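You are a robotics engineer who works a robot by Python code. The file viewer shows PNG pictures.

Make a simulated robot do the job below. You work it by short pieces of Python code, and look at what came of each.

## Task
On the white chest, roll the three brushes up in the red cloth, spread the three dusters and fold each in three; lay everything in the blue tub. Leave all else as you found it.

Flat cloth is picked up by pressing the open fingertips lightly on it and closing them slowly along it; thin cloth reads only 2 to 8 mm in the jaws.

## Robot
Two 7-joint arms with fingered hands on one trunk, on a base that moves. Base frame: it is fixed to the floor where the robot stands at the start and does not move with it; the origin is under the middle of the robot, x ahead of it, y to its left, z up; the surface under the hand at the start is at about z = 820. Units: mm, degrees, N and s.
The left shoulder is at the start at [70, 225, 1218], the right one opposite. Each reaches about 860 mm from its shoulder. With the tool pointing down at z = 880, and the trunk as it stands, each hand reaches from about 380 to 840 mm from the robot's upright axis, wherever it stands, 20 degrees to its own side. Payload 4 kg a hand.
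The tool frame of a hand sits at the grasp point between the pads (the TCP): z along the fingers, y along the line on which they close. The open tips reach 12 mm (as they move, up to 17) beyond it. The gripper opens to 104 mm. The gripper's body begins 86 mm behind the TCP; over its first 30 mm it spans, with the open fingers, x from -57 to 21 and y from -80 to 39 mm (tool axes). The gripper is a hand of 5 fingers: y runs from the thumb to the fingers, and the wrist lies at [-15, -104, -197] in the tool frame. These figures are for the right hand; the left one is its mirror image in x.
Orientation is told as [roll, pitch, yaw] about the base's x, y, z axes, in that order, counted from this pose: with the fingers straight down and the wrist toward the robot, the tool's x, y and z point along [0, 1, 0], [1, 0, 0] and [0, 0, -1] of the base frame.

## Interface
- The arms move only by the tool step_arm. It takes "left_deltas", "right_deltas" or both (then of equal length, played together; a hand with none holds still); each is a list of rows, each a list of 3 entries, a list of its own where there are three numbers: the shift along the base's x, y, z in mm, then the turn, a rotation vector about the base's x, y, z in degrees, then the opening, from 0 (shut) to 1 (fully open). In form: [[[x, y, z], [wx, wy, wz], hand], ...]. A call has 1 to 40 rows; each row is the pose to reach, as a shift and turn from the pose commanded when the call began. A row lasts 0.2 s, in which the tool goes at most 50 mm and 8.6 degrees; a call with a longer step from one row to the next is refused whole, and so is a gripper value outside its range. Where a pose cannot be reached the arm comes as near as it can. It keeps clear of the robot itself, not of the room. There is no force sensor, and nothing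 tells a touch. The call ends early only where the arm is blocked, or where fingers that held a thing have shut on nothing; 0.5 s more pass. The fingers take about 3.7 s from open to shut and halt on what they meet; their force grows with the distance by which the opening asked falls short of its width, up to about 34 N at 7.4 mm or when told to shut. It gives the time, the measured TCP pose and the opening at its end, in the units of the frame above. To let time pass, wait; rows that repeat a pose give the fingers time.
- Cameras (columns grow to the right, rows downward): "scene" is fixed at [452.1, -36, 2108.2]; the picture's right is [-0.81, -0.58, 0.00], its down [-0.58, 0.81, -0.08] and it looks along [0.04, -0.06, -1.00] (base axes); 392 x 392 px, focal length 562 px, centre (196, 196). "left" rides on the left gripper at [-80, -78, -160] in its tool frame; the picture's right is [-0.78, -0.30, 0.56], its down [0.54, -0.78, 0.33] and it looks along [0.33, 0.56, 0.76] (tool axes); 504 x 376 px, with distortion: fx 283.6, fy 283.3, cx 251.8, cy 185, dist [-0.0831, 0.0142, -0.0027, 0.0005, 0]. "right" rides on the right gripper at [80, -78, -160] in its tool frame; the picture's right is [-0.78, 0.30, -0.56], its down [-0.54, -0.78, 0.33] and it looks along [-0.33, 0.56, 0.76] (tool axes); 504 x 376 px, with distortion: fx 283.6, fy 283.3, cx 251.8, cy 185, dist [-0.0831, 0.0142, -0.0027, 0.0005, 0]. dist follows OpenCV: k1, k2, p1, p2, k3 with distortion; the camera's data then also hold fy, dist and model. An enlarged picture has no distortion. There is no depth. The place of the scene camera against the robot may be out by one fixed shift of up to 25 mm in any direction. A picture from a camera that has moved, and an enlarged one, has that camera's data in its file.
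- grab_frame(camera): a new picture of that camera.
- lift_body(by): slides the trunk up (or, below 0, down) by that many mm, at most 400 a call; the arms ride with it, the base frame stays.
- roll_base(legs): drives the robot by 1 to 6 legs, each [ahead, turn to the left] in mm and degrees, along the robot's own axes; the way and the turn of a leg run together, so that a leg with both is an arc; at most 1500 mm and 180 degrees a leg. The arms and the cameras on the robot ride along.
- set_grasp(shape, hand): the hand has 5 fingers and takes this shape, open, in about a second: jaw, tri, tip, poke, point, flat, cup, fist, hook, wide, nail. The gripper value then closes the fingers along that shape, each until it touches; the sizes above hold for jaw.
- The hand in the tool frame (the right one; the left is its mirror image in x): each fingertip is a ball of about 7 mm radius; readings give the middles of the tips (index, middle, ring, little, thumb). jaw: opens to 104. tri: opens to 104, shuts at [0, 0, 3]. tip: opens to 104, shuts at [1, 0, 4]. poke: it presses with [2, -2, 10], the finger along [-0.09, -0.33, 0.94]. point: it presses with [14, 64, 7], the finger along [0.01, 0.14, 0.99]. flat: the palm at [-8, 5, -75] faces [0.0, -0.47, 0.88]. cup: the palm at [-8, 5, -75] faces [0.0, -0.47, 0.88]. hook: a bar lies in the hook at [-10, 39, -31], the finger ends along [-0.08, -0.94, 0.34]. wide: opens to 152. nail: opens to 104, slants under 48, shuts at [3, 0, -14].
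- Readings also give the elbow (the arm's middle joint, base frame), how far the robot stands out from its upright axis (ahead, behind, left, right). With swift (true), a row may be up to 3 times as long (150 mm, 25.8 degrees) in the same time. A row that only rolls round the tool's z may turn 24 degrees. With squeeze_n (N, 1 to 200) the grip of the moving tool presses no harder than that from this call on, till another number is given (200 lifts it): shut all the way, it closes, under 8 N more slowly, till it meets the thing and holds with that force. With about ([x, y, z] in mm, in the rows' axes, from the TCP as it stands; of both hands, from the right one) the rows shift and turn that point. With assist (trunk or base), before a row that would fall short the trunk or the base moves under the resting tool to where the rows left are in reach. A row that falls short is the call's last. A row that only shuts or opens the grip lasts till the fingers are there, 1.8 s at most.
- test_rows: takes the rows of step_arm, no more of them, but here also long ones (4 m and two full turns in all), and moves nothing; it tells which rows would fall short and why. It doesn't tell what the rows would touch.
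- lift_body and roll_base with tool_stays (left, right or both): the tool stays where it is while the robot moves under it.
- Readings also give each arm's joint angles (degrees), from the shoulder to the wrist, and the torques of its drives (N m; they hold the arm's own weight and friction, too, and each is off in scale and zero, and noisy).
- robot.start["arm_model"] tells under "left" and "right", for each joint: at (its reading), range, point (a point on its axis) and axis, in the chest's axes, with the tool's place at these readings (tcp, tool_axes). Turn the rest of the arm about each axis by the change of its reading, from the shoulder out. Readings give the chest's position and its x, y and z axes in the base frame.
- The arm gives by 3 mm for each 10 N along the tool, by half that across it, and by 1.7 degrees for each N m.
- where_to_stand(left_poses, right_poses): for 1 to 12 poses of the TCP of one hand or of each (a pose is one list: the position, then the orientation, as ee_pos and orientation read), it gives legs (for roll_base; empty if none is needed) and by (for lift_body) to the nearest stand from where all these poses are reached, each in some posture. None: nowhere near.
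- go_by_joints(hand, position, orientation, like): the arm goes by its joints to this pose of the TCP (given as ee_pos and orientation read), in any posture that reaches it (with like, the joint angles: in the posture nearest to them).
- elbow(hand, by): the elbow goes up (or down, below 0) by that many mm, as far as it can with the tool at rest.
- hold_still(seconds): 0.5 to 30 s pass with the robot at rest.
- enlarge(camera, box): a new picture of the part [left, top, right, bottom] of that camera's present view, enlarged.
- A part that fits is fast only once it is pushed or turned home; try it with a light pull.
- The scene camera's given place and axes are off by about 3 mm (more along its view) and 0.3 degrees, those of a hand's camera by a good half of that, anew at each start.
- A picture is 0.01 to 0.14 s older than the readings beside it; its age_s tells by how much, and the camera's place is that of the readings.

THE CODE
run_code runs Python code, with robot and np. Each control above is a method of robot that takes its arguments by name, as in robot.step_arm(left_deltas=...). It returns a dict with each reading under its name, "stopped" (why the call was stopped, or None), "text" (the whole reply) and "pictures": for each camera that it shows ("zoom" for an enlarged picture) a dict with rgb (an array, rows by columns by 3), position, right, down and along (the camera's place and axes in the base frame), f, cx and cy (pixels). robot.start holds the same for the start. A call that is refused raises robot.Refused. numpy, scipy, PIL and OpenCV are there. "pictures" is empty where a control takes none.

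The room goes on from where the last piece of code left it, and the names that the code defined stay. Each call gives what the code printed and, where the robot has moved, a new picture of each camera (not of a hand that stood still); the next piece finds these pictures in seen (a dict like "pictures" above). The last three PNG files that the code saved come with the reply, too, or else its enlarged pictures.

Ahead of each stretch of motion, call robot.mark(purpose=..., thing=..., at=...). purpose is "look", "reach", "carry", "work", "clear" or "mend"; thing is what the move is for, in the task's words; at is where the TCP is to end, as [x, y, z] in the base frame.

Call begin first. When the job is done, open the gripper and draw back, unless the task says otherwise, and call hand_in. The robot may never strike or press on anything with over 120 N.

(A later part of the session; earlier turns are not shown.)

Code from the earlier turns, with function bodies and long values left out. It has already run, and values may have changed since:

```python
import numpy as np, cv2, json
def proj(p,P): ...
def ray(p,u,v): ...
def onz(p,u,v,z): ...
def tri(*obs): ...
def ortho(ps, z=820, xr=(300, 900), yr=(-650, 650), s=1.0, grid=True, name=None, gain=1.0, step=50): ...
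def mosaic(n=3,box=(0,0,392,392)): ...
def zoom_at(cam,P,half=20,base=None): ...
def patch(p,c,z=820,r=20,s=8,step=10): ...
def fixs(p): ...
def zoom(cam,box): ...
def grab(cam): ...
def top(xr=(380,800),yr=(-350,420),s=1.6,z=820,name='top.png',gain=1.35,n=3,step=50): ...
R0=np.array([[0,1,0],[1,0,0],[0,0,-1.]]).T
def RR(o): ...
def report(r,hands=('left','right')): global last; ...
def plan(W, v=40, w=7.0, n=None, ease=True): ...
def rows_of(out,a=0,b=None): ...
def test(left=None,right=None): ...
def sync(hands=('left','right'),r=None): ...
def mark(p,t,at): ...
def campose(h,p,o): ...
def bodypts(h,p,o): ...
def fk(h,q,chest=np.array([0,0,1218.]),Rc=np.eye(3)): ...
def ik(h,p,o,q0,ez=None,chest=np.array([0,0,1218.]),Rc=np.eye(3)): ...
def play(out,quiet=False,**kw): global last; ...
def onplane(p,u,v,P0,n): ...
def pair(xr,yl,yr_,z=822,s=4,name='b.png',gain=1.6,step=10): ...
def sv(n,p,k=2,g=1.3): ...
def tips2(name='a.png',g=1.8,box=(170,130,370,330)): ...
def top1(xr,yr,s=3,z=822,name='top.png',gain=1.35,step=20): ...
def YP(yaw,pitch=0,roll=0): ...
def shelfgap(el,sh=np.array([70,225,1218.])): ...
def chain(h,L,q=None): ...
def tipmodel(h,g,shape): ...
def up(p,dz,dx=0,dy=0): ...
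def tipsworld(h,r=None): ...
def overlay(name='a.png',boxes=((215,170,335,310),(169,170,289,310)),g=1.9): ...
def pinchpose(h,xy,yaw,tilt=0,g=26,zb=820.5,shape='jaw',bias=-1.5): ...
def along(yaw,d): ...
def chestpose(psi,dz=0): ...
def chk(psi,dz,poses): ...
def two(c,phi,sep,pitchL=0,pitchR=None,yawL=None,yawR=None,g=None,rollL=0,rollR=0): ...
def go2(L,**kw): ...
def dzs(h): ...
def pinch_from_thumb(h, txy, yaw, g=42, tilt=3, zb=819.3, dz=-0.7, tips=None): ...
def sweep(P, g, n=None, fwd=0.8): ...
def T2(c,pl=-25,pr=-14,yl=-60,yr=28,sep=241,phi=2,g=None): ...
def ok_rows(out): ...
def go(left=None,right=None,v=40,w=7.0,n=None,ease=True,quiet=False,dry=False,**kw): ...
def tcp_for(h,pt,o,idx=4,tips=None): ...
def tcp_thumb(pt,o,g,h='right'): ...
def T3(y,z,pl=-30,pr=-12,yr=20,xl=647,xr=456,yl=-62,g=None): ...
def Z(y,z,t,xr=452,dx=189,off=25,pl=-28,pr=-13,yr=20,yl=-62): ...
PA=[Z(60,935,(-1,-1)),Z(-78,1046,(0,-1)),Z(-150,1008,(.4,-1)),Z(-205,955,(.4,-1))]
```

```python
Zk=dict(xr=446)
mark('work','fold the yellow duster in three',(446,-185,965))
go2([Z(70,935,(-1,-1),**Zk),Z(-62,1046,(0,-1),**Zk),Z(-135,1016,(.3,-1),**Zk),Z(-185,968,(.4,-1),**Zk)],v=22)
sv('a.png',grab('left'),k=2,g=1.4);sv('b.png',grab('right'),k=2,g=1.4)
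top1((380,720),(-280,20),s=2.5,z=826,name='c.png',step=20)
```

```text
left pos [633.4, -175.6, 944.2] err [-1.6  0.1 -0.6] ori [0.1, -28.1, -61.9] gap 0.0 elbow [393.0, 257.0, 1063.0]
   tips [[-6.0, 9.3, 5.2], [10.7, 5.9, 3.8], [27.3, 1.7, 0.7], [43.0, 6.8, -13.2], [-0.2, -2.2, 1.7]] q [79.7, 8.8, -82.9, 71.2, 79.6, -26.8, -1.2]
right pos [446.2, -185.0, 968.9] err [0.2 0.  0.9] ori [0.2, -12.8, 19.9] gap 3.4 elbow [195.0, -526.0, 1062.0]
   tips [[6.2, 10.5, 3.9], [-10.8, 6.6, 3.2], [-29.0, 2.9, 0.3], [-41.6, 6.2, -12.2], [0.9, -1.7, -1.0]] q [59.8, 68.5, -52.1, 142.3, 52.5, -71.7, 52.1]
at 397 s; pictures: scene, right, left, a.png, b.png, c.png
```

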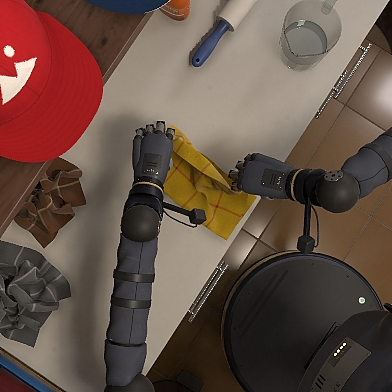

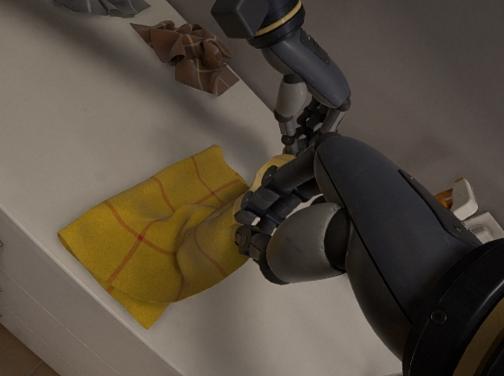

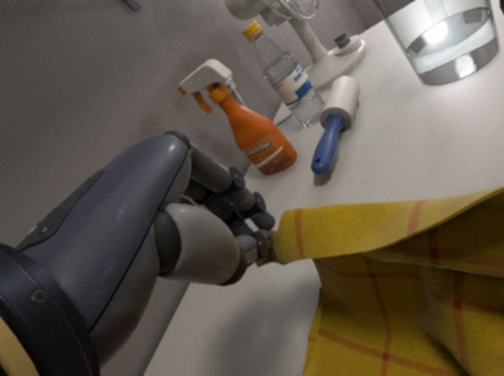

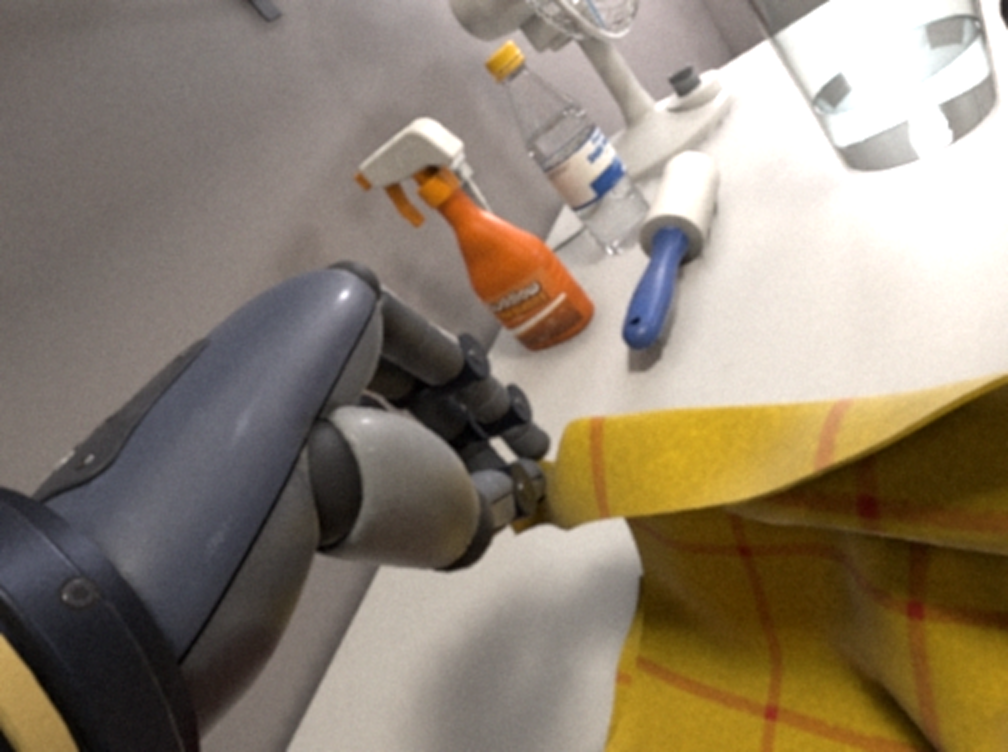

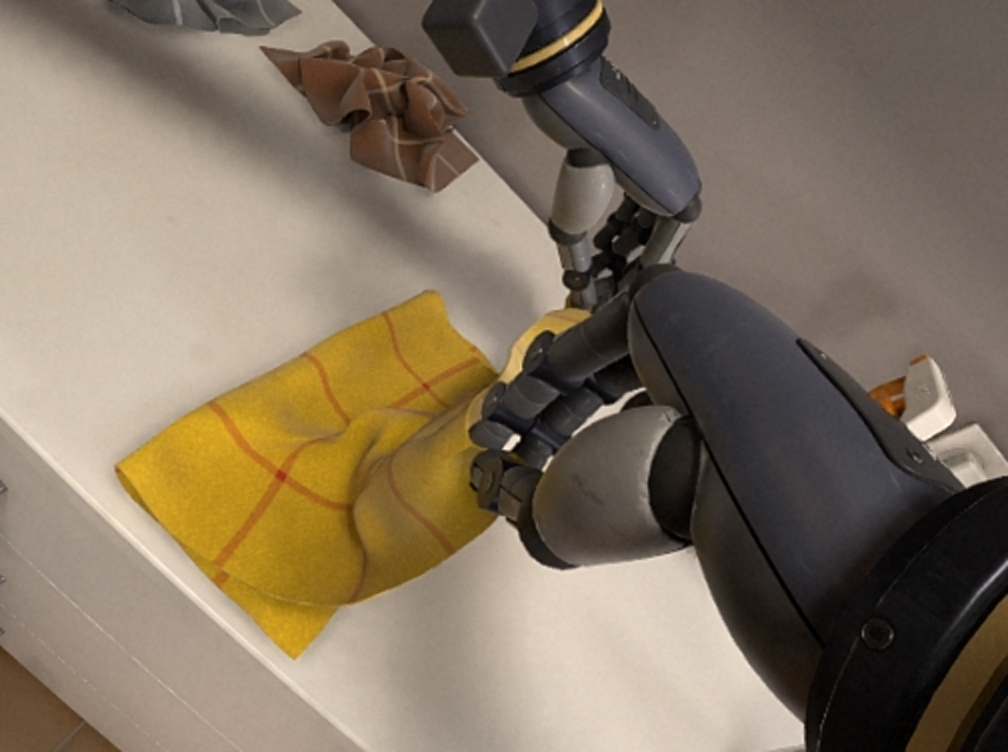

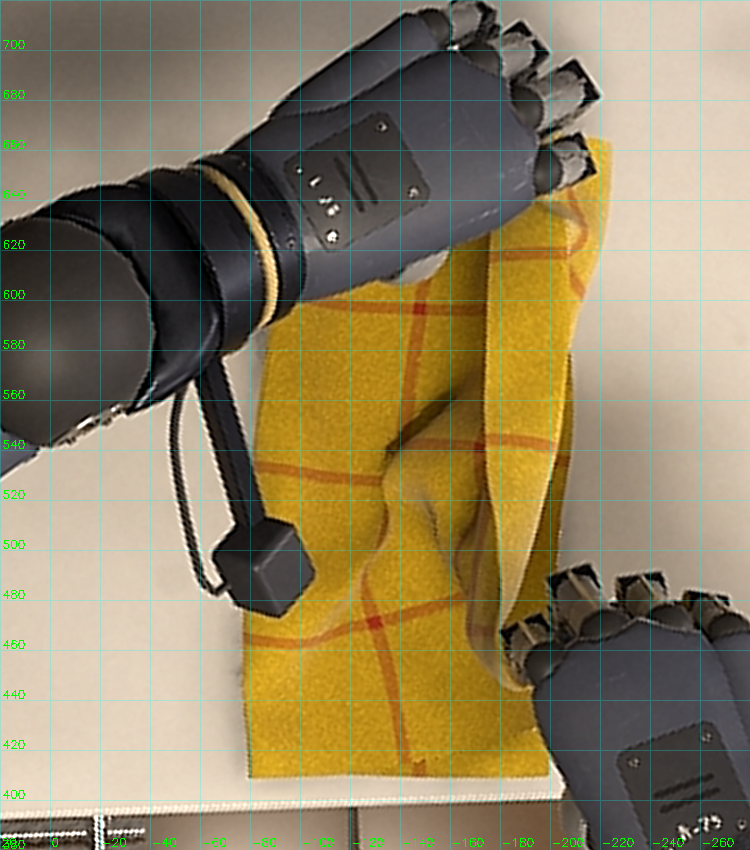

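```python
mark('work','fold the yellow duster in three',(446,-258,895))
go2([Z(-258,897,(1,-1),xr=446,dx=192,yr=28)],v=20)
sv('a.png',grab('left'),k=2,g=1.4);sv('b.png',grab('right'),k=2,g=1.4)
top1((380,720),(-300,0),s=2.5,z=826,name='c.png',step=20)
```

```text
left pos [636.2, -240.5, 879.3] err [-1.8 -0.2 -0. ] ori [0.0, -28.1, -61.9] gap 0.0 elbow [384.0, 183.0, 1028.0]
   tips [[-6.0, 9.3, 5.2], [10.7, 5.9, 3.8], [27.3, 1.7, 0.7], [43.0, 6.8, -13.2], [-0.2, -2.2, 1.7]] q [73.4, -4.0, -83.4, 55.1, 80.5, -21.9, -9.3]
right pos [446.3, -257.9, 896.8] err [ 0.3  0.1 -0.2] ori [0.2, -13.0, 28.0] gap 3.4 elbow [102.0, -553.0, 1105.0]
   tips [[6.2, 10.5, 3.9], [-10.8, 6.6, 3.2], [-29.0, 2.9, 0.3], [-41.6, 6.2, -12.2], [0.9, -1.7, -1.0]] q [45.8, 87.3, -57.1, 134.7, 56.1, -37.7, 32.9]
at 399 s; pictures: scene, right, left, a.png, b.png, c.png
```

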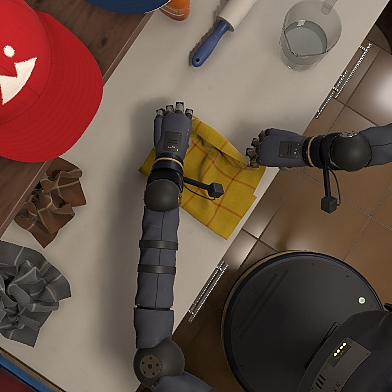

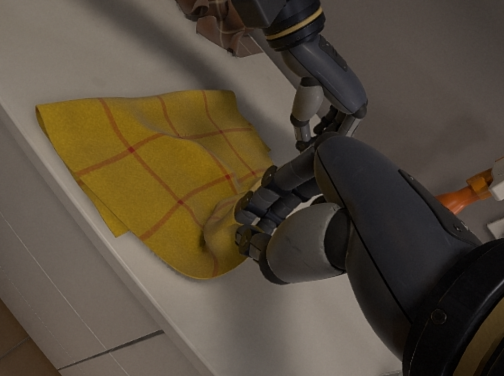

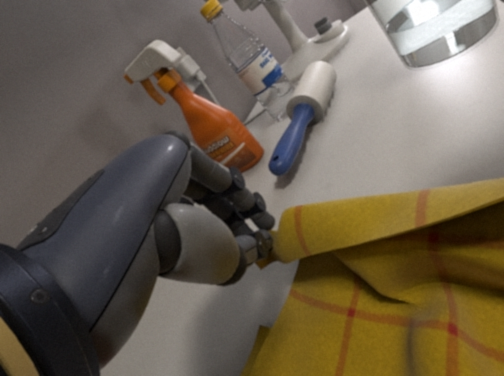

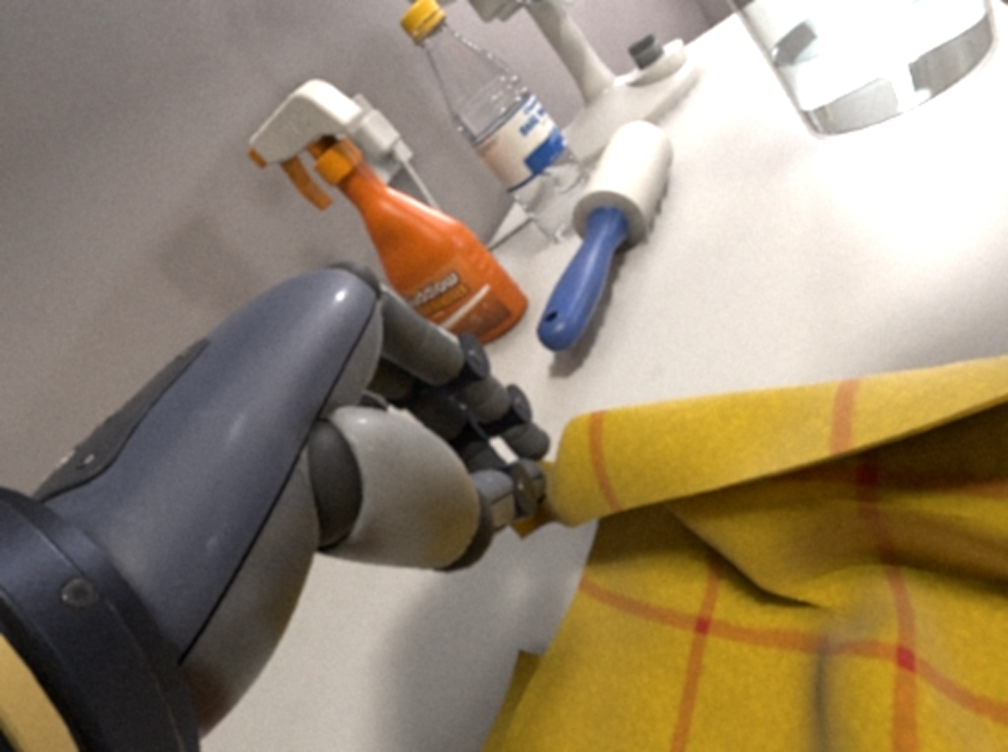

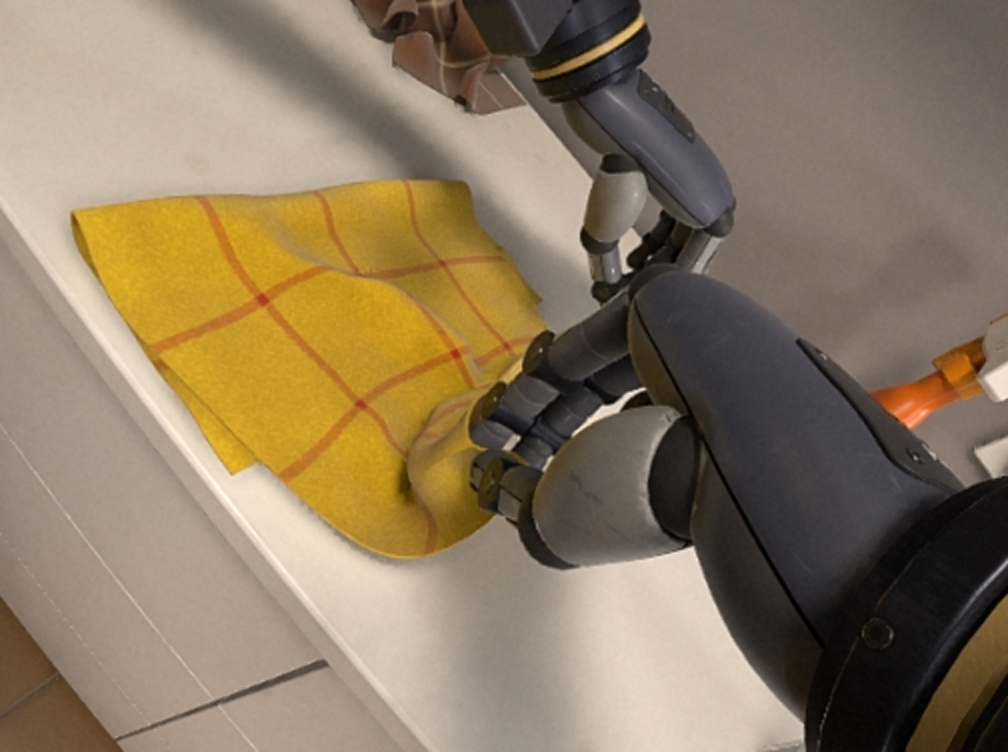

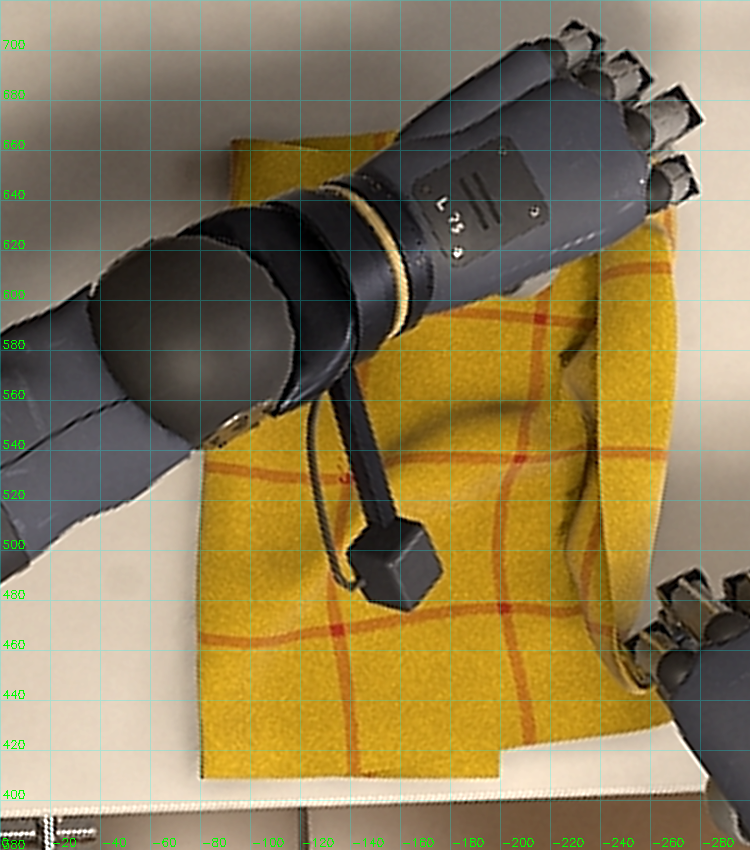

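```python
mark('work','fold the yellow duster in three',(440,-118,848))
k=dict(xr=443,dx=192,yr=28)
go2([Z(-215,924,(0,-1),**k),Z(-158,905,(-.6,-1),**k),Z(-118,850,(-1,-.2),xr=441,dx=193,yr=22,pl=-24)],v=18)
sv('a.png',grab('left'),k=2,g=1.4);sv('b.png',grab('right'),k=2,g=1.4)
top1((380,720),(-300,0),s=2.5,z=828,name='c.png',step=20)
```

```text
left pos [632.8, -142.3, 845.4] err [-1.2  0.2  0.3] ori [-0.1, -24.2, -62.2] gap 0.0 elbow [381.0, 269.0, 1017.0]
   tips [[-6.0, 9.3, 5.2], [10.7, 5.9, 3.8], [27.3, 1.7, 0.7], [43.0, 6.8, -13.2], [-0.2, -2.2, 1.7]] q [71.6, 10.9, -84.9, 68.2, 83.6, -24.1, -12.4]
right pos [441.0, -117.6, 850.1] err [0.  0.4 0.1] ori [0.3, -12.7, 22.2] gap 3.4 elbow [222.0, -481.0, 976.0]
   tips [[6.2, 10.5, 3.9], [-10.8, 6.6, 3.2], [-29.0, 2.9, 0.3], [-41.6, 6.2, -12.2], [1.1, 0.3, 0.4]] q [44.1, 54.2, -64.1, 138.6, 22.6, -70.4, 57.8]
at 401 s; pictures: scene, right, left, a.png, b.png, c.png
```

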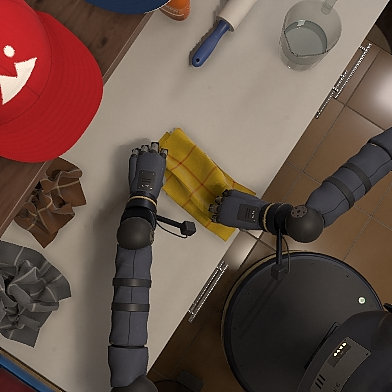

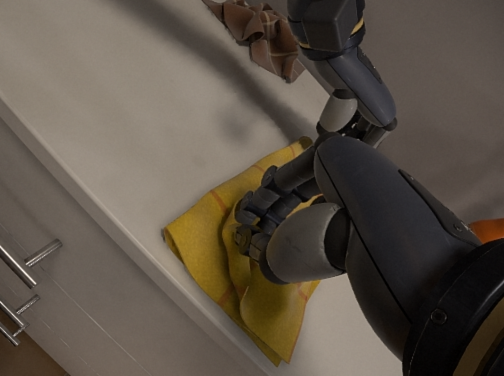

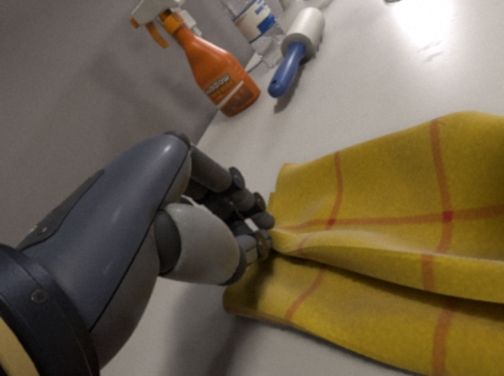

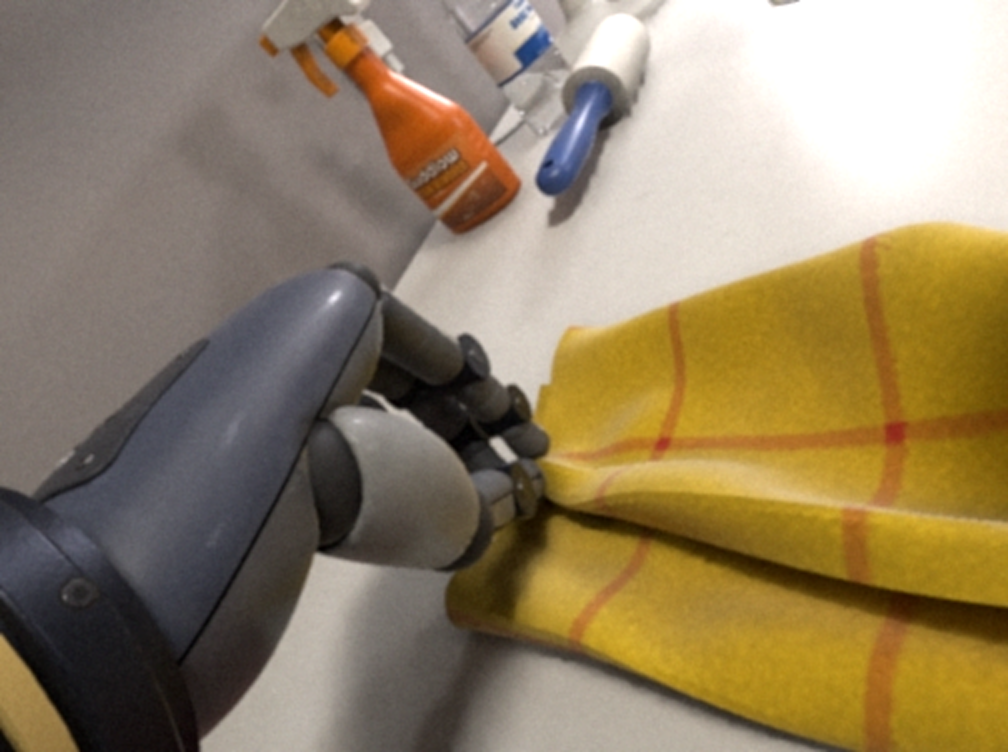

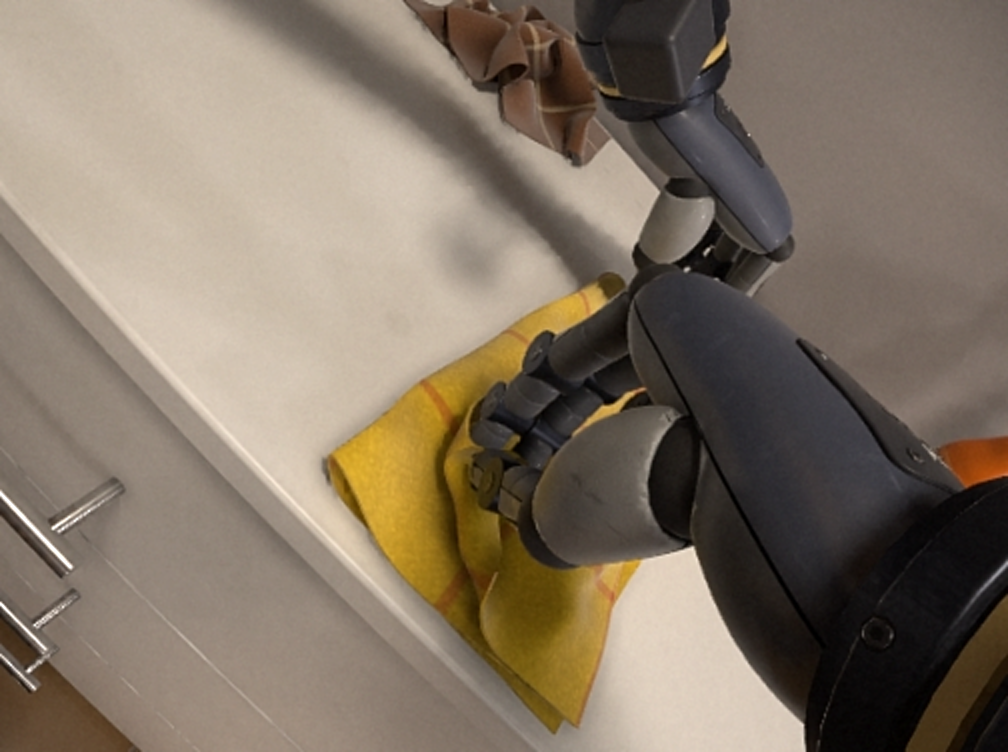

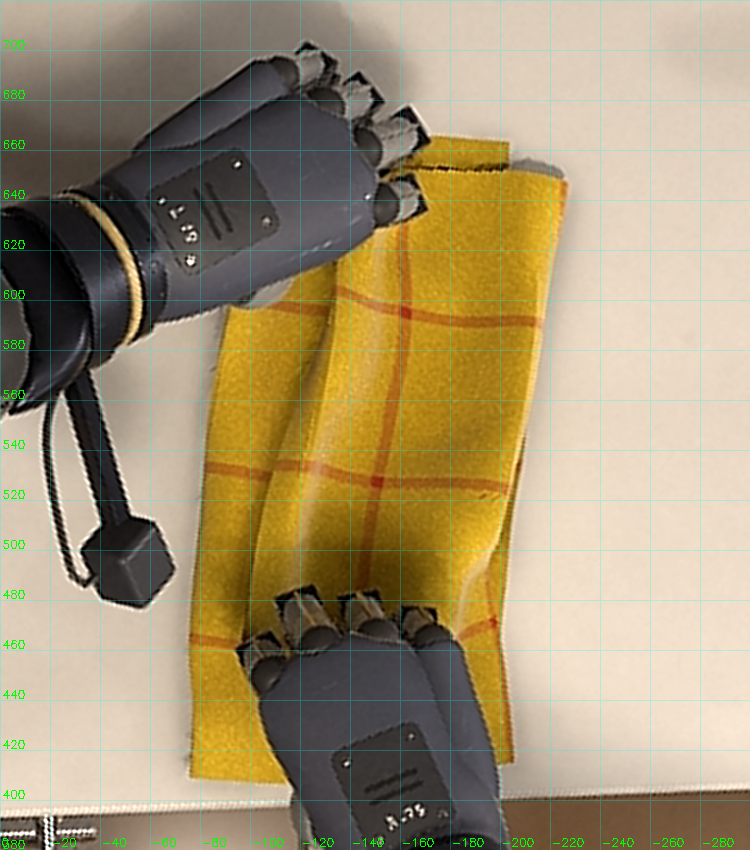

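```python
go(left=[((636,-112,842),[0,-22,-62],None)],right=[((440,-109,843),[0,-13,18],None)],v=12,quiet=True)
mark('clear','yellow duster',(432,-104,880))
go(left=[((638,-110,842),None,20),((646,-100,850),None,30),((650,-85,890),None,36)],right=[((438,-108,843),None,20),((428,-102,850),None,30),((424,-100,890),None,36)],v=[10,8,16])
sv('a.png',grab('left'),k=2,g=1.4);sv('b.png',grab('right'),k=2,g=1.4)
top1((380,720),(-300,0),s=2.5,z=828,name='c.png',step=20)
```

```text
left pos [648.1, -85.4, 889.8] err [-1.9 -0.4 -0.2] ori [-0.2, -21.9, -62.1] gap 37.4 elbow [381.0, 309.0, 1046.0]
   tips [[-5.5, 25.0, 4.1], [11.4, 24.9, 4.1], [28.2, 25.6, -0.1], [41.9, 27.6, -12.3], [-0.3, -26.2, 3.3]] q [76.4, 18.0, -82.9, 71.9, 92.1, -30.9, -17.7]
right pos [424.5, -100.1, 890.2] err [ 0.5 -0.1  0.2] ori [0.4, -12.8, 18.2] gap 34.6 elbow [255.0, -456.0, 971.0]
   tips [[6.1, 24.2, 4.6], [-10.8, 24.5, 4.0], [-27.0, 25.8, 0.5], [-41.7, 27.2, -11.9], [-0.5, -26.2, 3.2]] q [48.8, 47.7, -62.6, 143.9, 24.4, -85.8, 62.6]
at 406 s; pictures: scene, right, left, a.png, b.png, c.png
```

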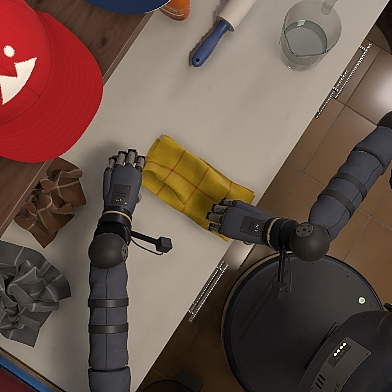

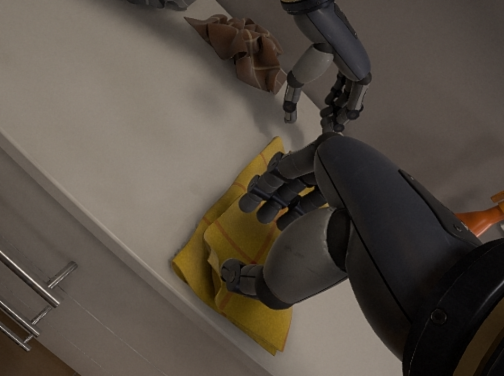

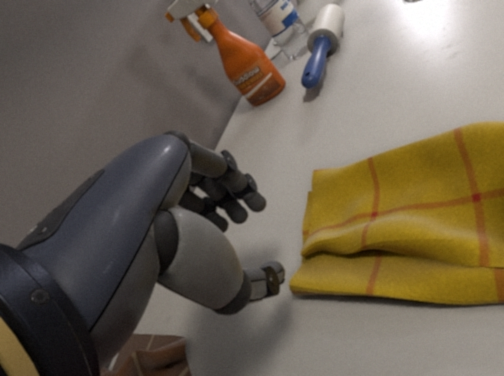

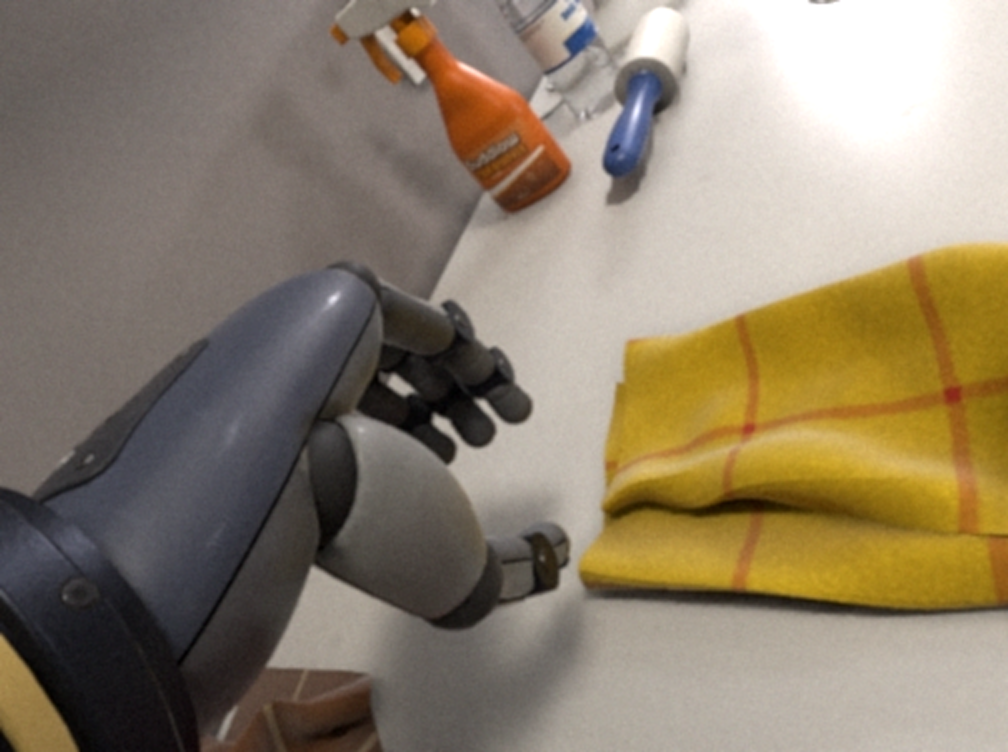

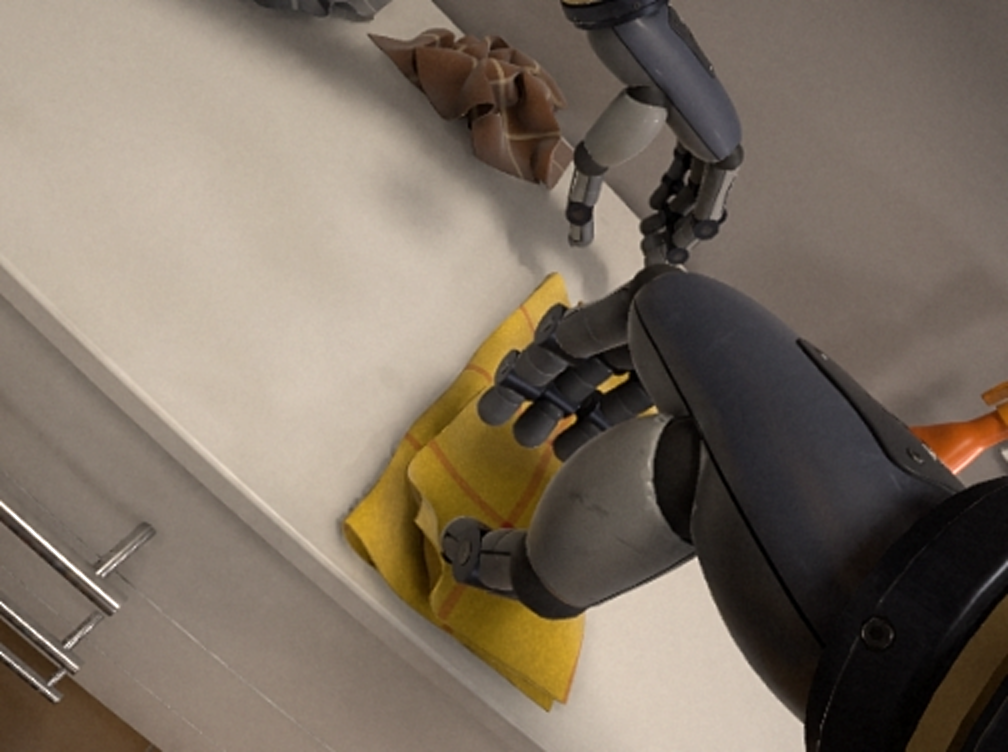

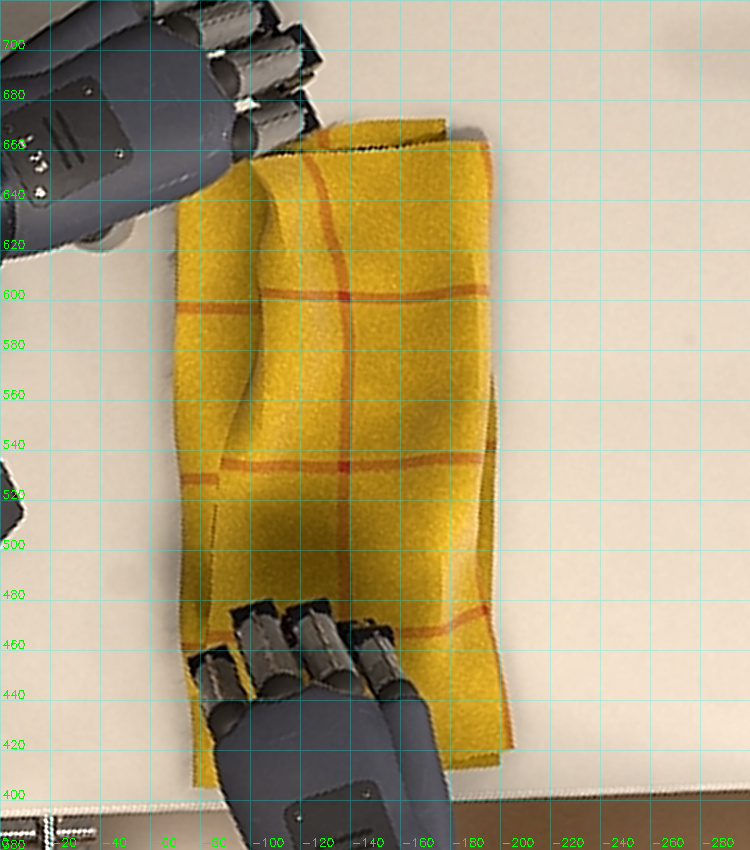

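```python
def tcp_pair(fx,fy,fz,o,g,h='left'):
    # TCP for the mid point of index and middle tips at (fx,fy,fz)
    s=1 if h=='right' else -1
    return np.array([fx,fy,fz],float)-RR(o).as_matrix()@R0@np.array([-2.5*s,g/2+7.3,3.9])
og=[0,-35,-12]
pg=tcp_pair(452,-140,834,og,66); R=RR(og).as_matrix()@R0
print(pg,pg+R@[0,-40.5,2.6],bodypts('left',pg,og))
go(left=[((520,-120,915),[0,-28,-35],50),(up(pg,30),og,66),(pg,og,66),(tcp_pair(399,-130,832,og,4),og,4)],
   right=[((440,-230,915),[0,-20,40],None),((445,-300,915),[0,-30,55],None),(None,None,None),(None,None,None)],dry=True)
print(chk(0,-100,{'left':[(pg,og),((470,0,1060),[0,-55,-10]),((560,300,1110),[0,-60,0]),((660,590,1090),[0,-60,0]),((560,590,950),[0,-45,0]),((450,590,842),[0,-25,0])]}))
```

```text
[ 417.0017156  -135.11673649  814.07956259] [ 386.00973581 -128.52918783  788.7199216 ] {'wrist': array([226., -79., 916.]), 'cam': array([ 248., -181.,  900.]), 'z': array([ 0.56, -0.12, -0.82])}
of 20 rows: right hand would fall short: row 1, 2 (row 1: joint 4 at its end (1 is at the shoulder); short by 18.0 mm and 2.0 degrees; another posture of the arm reaches the last pose; with assist the robot looks for a place from which the rows are in reach)
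left fingertips at the last pose, as now bent (base frame): [[408.0, -141.0, 840.0], [412.0, -124.0, 840.0], [413.0, -107.0, 844.0], [412.0, -92.0, 855.0], [368.0, -126.0, 812.0]]
right fingertips at the last pose, as now bent (base frame): [[453.0, -278.0, 924.0], [468.0, -287.0, 924.0], [480.0, -297.0, 928.0], [489.0, -310.0, 939.0], [433.0, -318.0, 900.0]]
NOT ok
[('l', [39, 3, -91, 111, -32, -94, 78], 0.0, [278, 222, 862]), ('l', [58, 20, -72, 141, -23, -100, 63], 0.0, [341, 320, 954]), ('l', [61, 81, -60, 135, -7, -52, 90], 0.0, [134, 549, 1095]), ('l', [42, 78, -34, 76, 1, 7, 79], 0.0, [133, 546, 1072]), ('l', [42, 96, -65, 90, 73, 16, 20], 0.1, [65, 555, 1136]), ('l', [31, 105, -72, 97, 68, 15, 27], 0.0, [41, 549, 1177])]
at 406 s; pictures: scene
```

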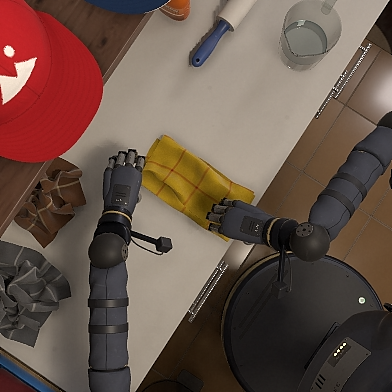

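```python
mark('reach','folded yellow duster',up(pg,30))
go(left=[((620,-90,915),[0,-24,-55],42),((520,-120,915),[0,-28,-35],54),(up(pg,32),og,66)],
   right=[((455,-180,900),[0,-14,32],None),((470,-290,915),[0,-25,52],None),((470,-310,915),[0,-30,62],None)],v=30)
sv('a.png',grab('left'),k=2,g=1.4);sv('b.png',grab('right'),k=2,g=1.4)
top1((360,720),(-260,-20),s=2.5,z=826,name='c.png',step=20)
```

```text
left pos [415.1, -135.0, 846.2] err [-1.9  0.1  0.1] ori [-0.2, -35.1, -11.9] gap 63.0 elbow [313.0, 214.0, 895.0]
   tips [[-5.7, 39.1, 3.5], [12.1, 40.4, 4.4], [27.7, 39.7, 1.0], [41.7, 41.5, -12.7], [0.7, -40.6, 3.5]] q [47.7, 1.5, -94.3, 114.2, -25.0, -100.8, 80.8]
right pos [470.2, -309.7, 915.2] err [0.2 0.3 0.2] ori [0.2, -29.8, 61.9] gap 34.7 elbow [100.0, -554.0, 1104.0]
   tips [[6.1, 24.2, 4.6], [-10.8, 24.5, 4.0], [-27.0, 25.8, 0.5], [-41.7, 27.2, -11.9], [-0.5, -26.2, 3.2]] q [43.3, 87.7, -56.9, 104.6, 154.5, -43.7, -84.1]
at 409 s; pictures: scene, right, left, a.png, b.png, c.png
```

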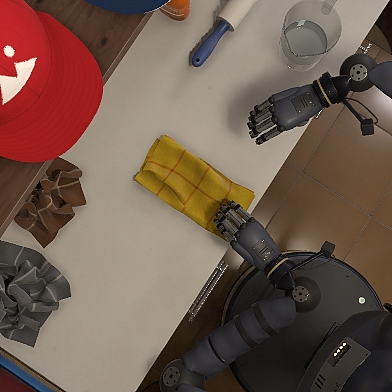

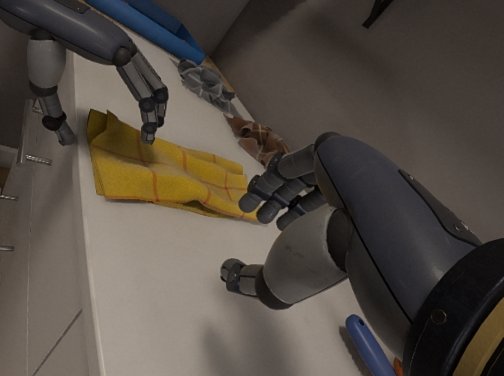

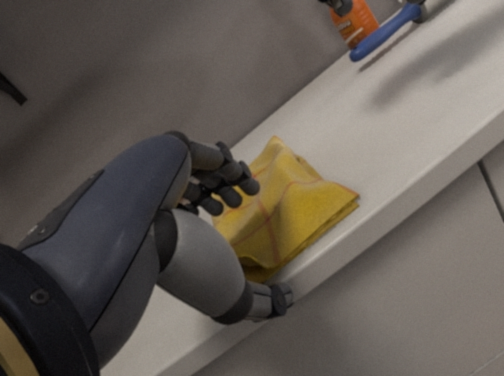

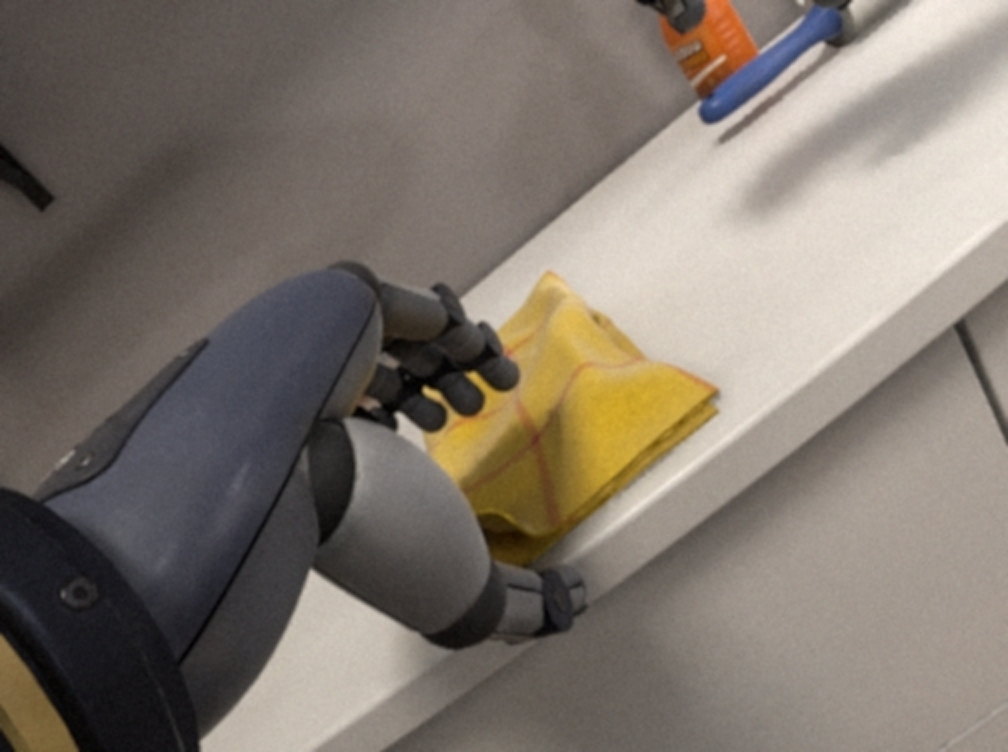

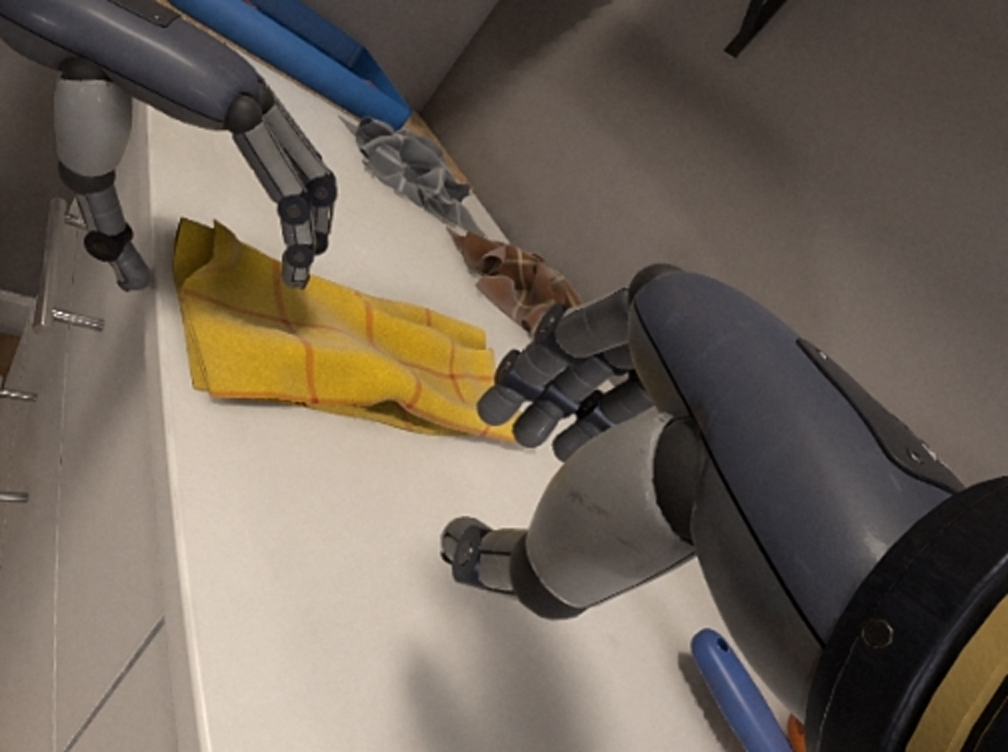

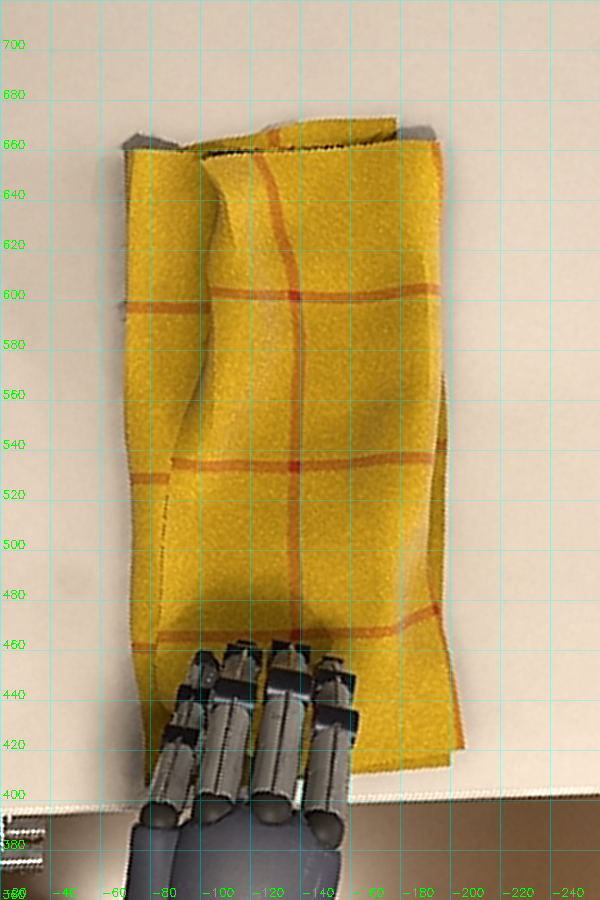

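```python
def edge_pose(tx,ty,fz,o,g,h='left'):
    # thumb at (tx,ty); index/middle tips at height fz
    s=1 if h=='right' else -1; R=RR(o).as_matrix()@R0
    T=R@np.array([0,-g/2-7.3,2.8]); F=R@np.array([-2.5*s,g/2+7.3,3.9])
    return np.array([tx-T[0],ty-T[1],fz-F[2]])
mark('reach','folded yellow duster',edge_pose(386,-128,830,og,63))
go(left=[(edge_pose(386,-128,830.2,og,63),og,None)],v=12)
print(tipsworld('left').round(1))
go(left=[(edge_pose(386,-128,830,og,30),og,30)],n=9,ease=False,squeeze_n=26)
print(tipsworld('left').round(1))
sv('b.png',zoom('right',(20,70,200,230)),k=2,g=1.4); sv('a.png',zoom('left',(180,150,380,350)),k=2,g=1.6)
```

```text
left pos [414.2, -134.4, 810.4] err [-1.3 -0.1 -0.7] ori [-0.1, -35.0, -12.0] gap 63.0 elbow [301.0, 222.0, 883.0]
   tips [[-5.7, 39.1, 3.5], [12.1, 40.4, 4.4], [27.5, 40.4, 1.5], [41.7, 41.5, -12.7], [0.7, -40.6, 3.5]] q [44.8, 2.7, -96.8, 110.5, -28.1, -97.3, 84.0]
[[ 446.3 -147.1  830. ]
 [ 451.6 -130.   830. ]
 [ 453.2 -114.6  832.3]
 [ 449.   -99.2  844.5]
 [ 383.8 -127.2  784.2]]
left pos [400.5, -131.6, 820.5] err [-1.8 -0.1  0.1] ori [-0.2, -35.0, -12.0] gap 29.3 elbow [301.0, 219.0, 884.0]
   tips [[-5.9, 20.5, 3.3], [10.8, 23.2, 3.8], [26.6, 20.3, 1.0], [41.7, 21.7, -12.0], [0.6, -16.0, 1.8]] q [45.1, 2.3, -97.6, 113.3, -28.2, -100.4, 83.2]
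[[ 417.5 -141.3  829.6]
 [ 423.5 -125.5  830.7]
 [ 422.9 -109.2  831.2]
 [ 419.9  -93.1  842.7]
 [ 388.8 -128.5  809.8]]
at 412 s; pictures: scene, left, b.png, a.png
```

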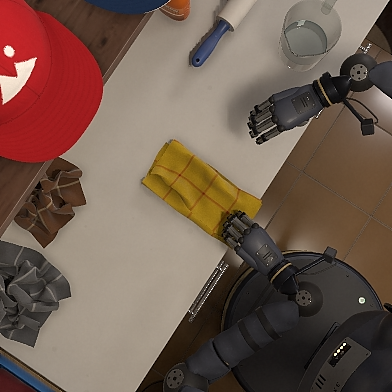

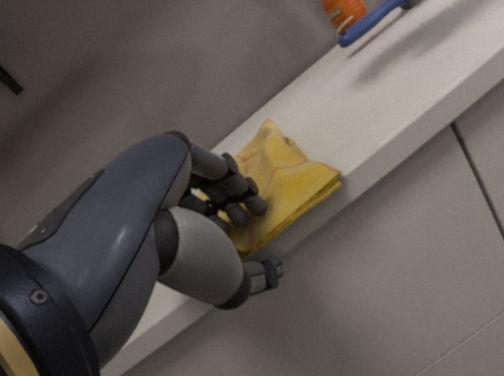

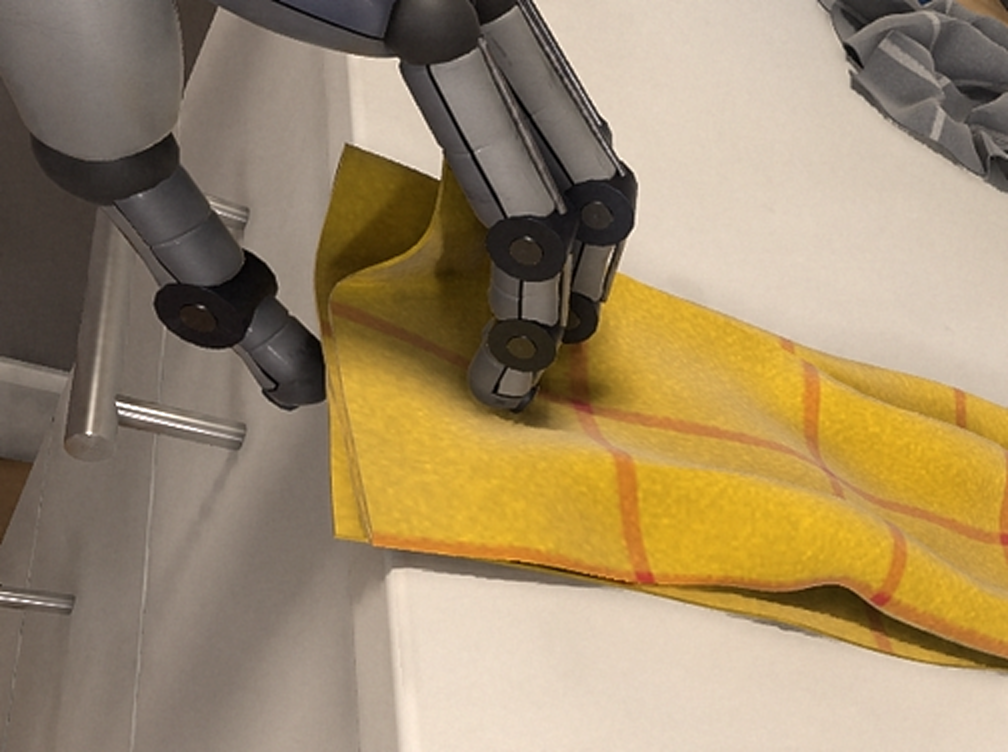

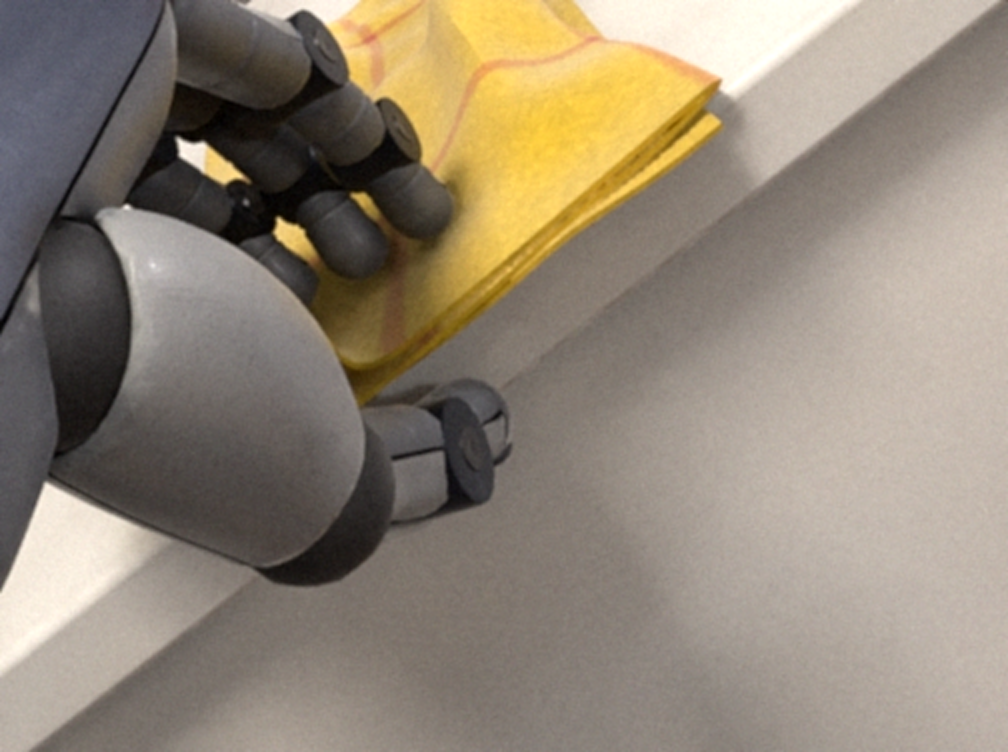

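```python
o5=[0,-45,-12]
go(left=[(edge_pose(378,-127,830,og,22),og,22),(edge_pose(381,-127,830.5,o5,8),o5,8),(edge_pose(382,-127,833,o5,3),o5,0)],n=10,ease=False,squeeze_n=16)
print(tipsworld('left').round(1))
sv('b.png',zoom('right',(20,70,200,230)),k=2,g=1.4); sv('a.png',zoom('left',(180,150,380,350)),k=2,g=1.6)
```

```text
left pos [384.5, -128.6, 829.4] err [-1.6 -0.7 -0.1] ori [0.1, -45.0, -12.2] gap 10.4 elbow [260.0, 228.0, 849.0]
   tips [[-5.8, 14.2, 3.9], [10.2, 13.2, 2.5], [26.7, 8.8, 1.1], [42.5, 10.4, -12.0], [-1.8, -2.7, 0.2]] q [35.7, 3.7, -97.7, 113.3, -47.5, -96.7, 79.2]
[[ 395.8 -137.   836.7]
 [ 397.5 -121.   837. ]
 [ 397.  -104.   834.9]
 [ 392.3  -86.8  845.3]
 [ 382.4 -130.   827.3]]
at 415 s; pictures: scene, left, b.png, a.png
```

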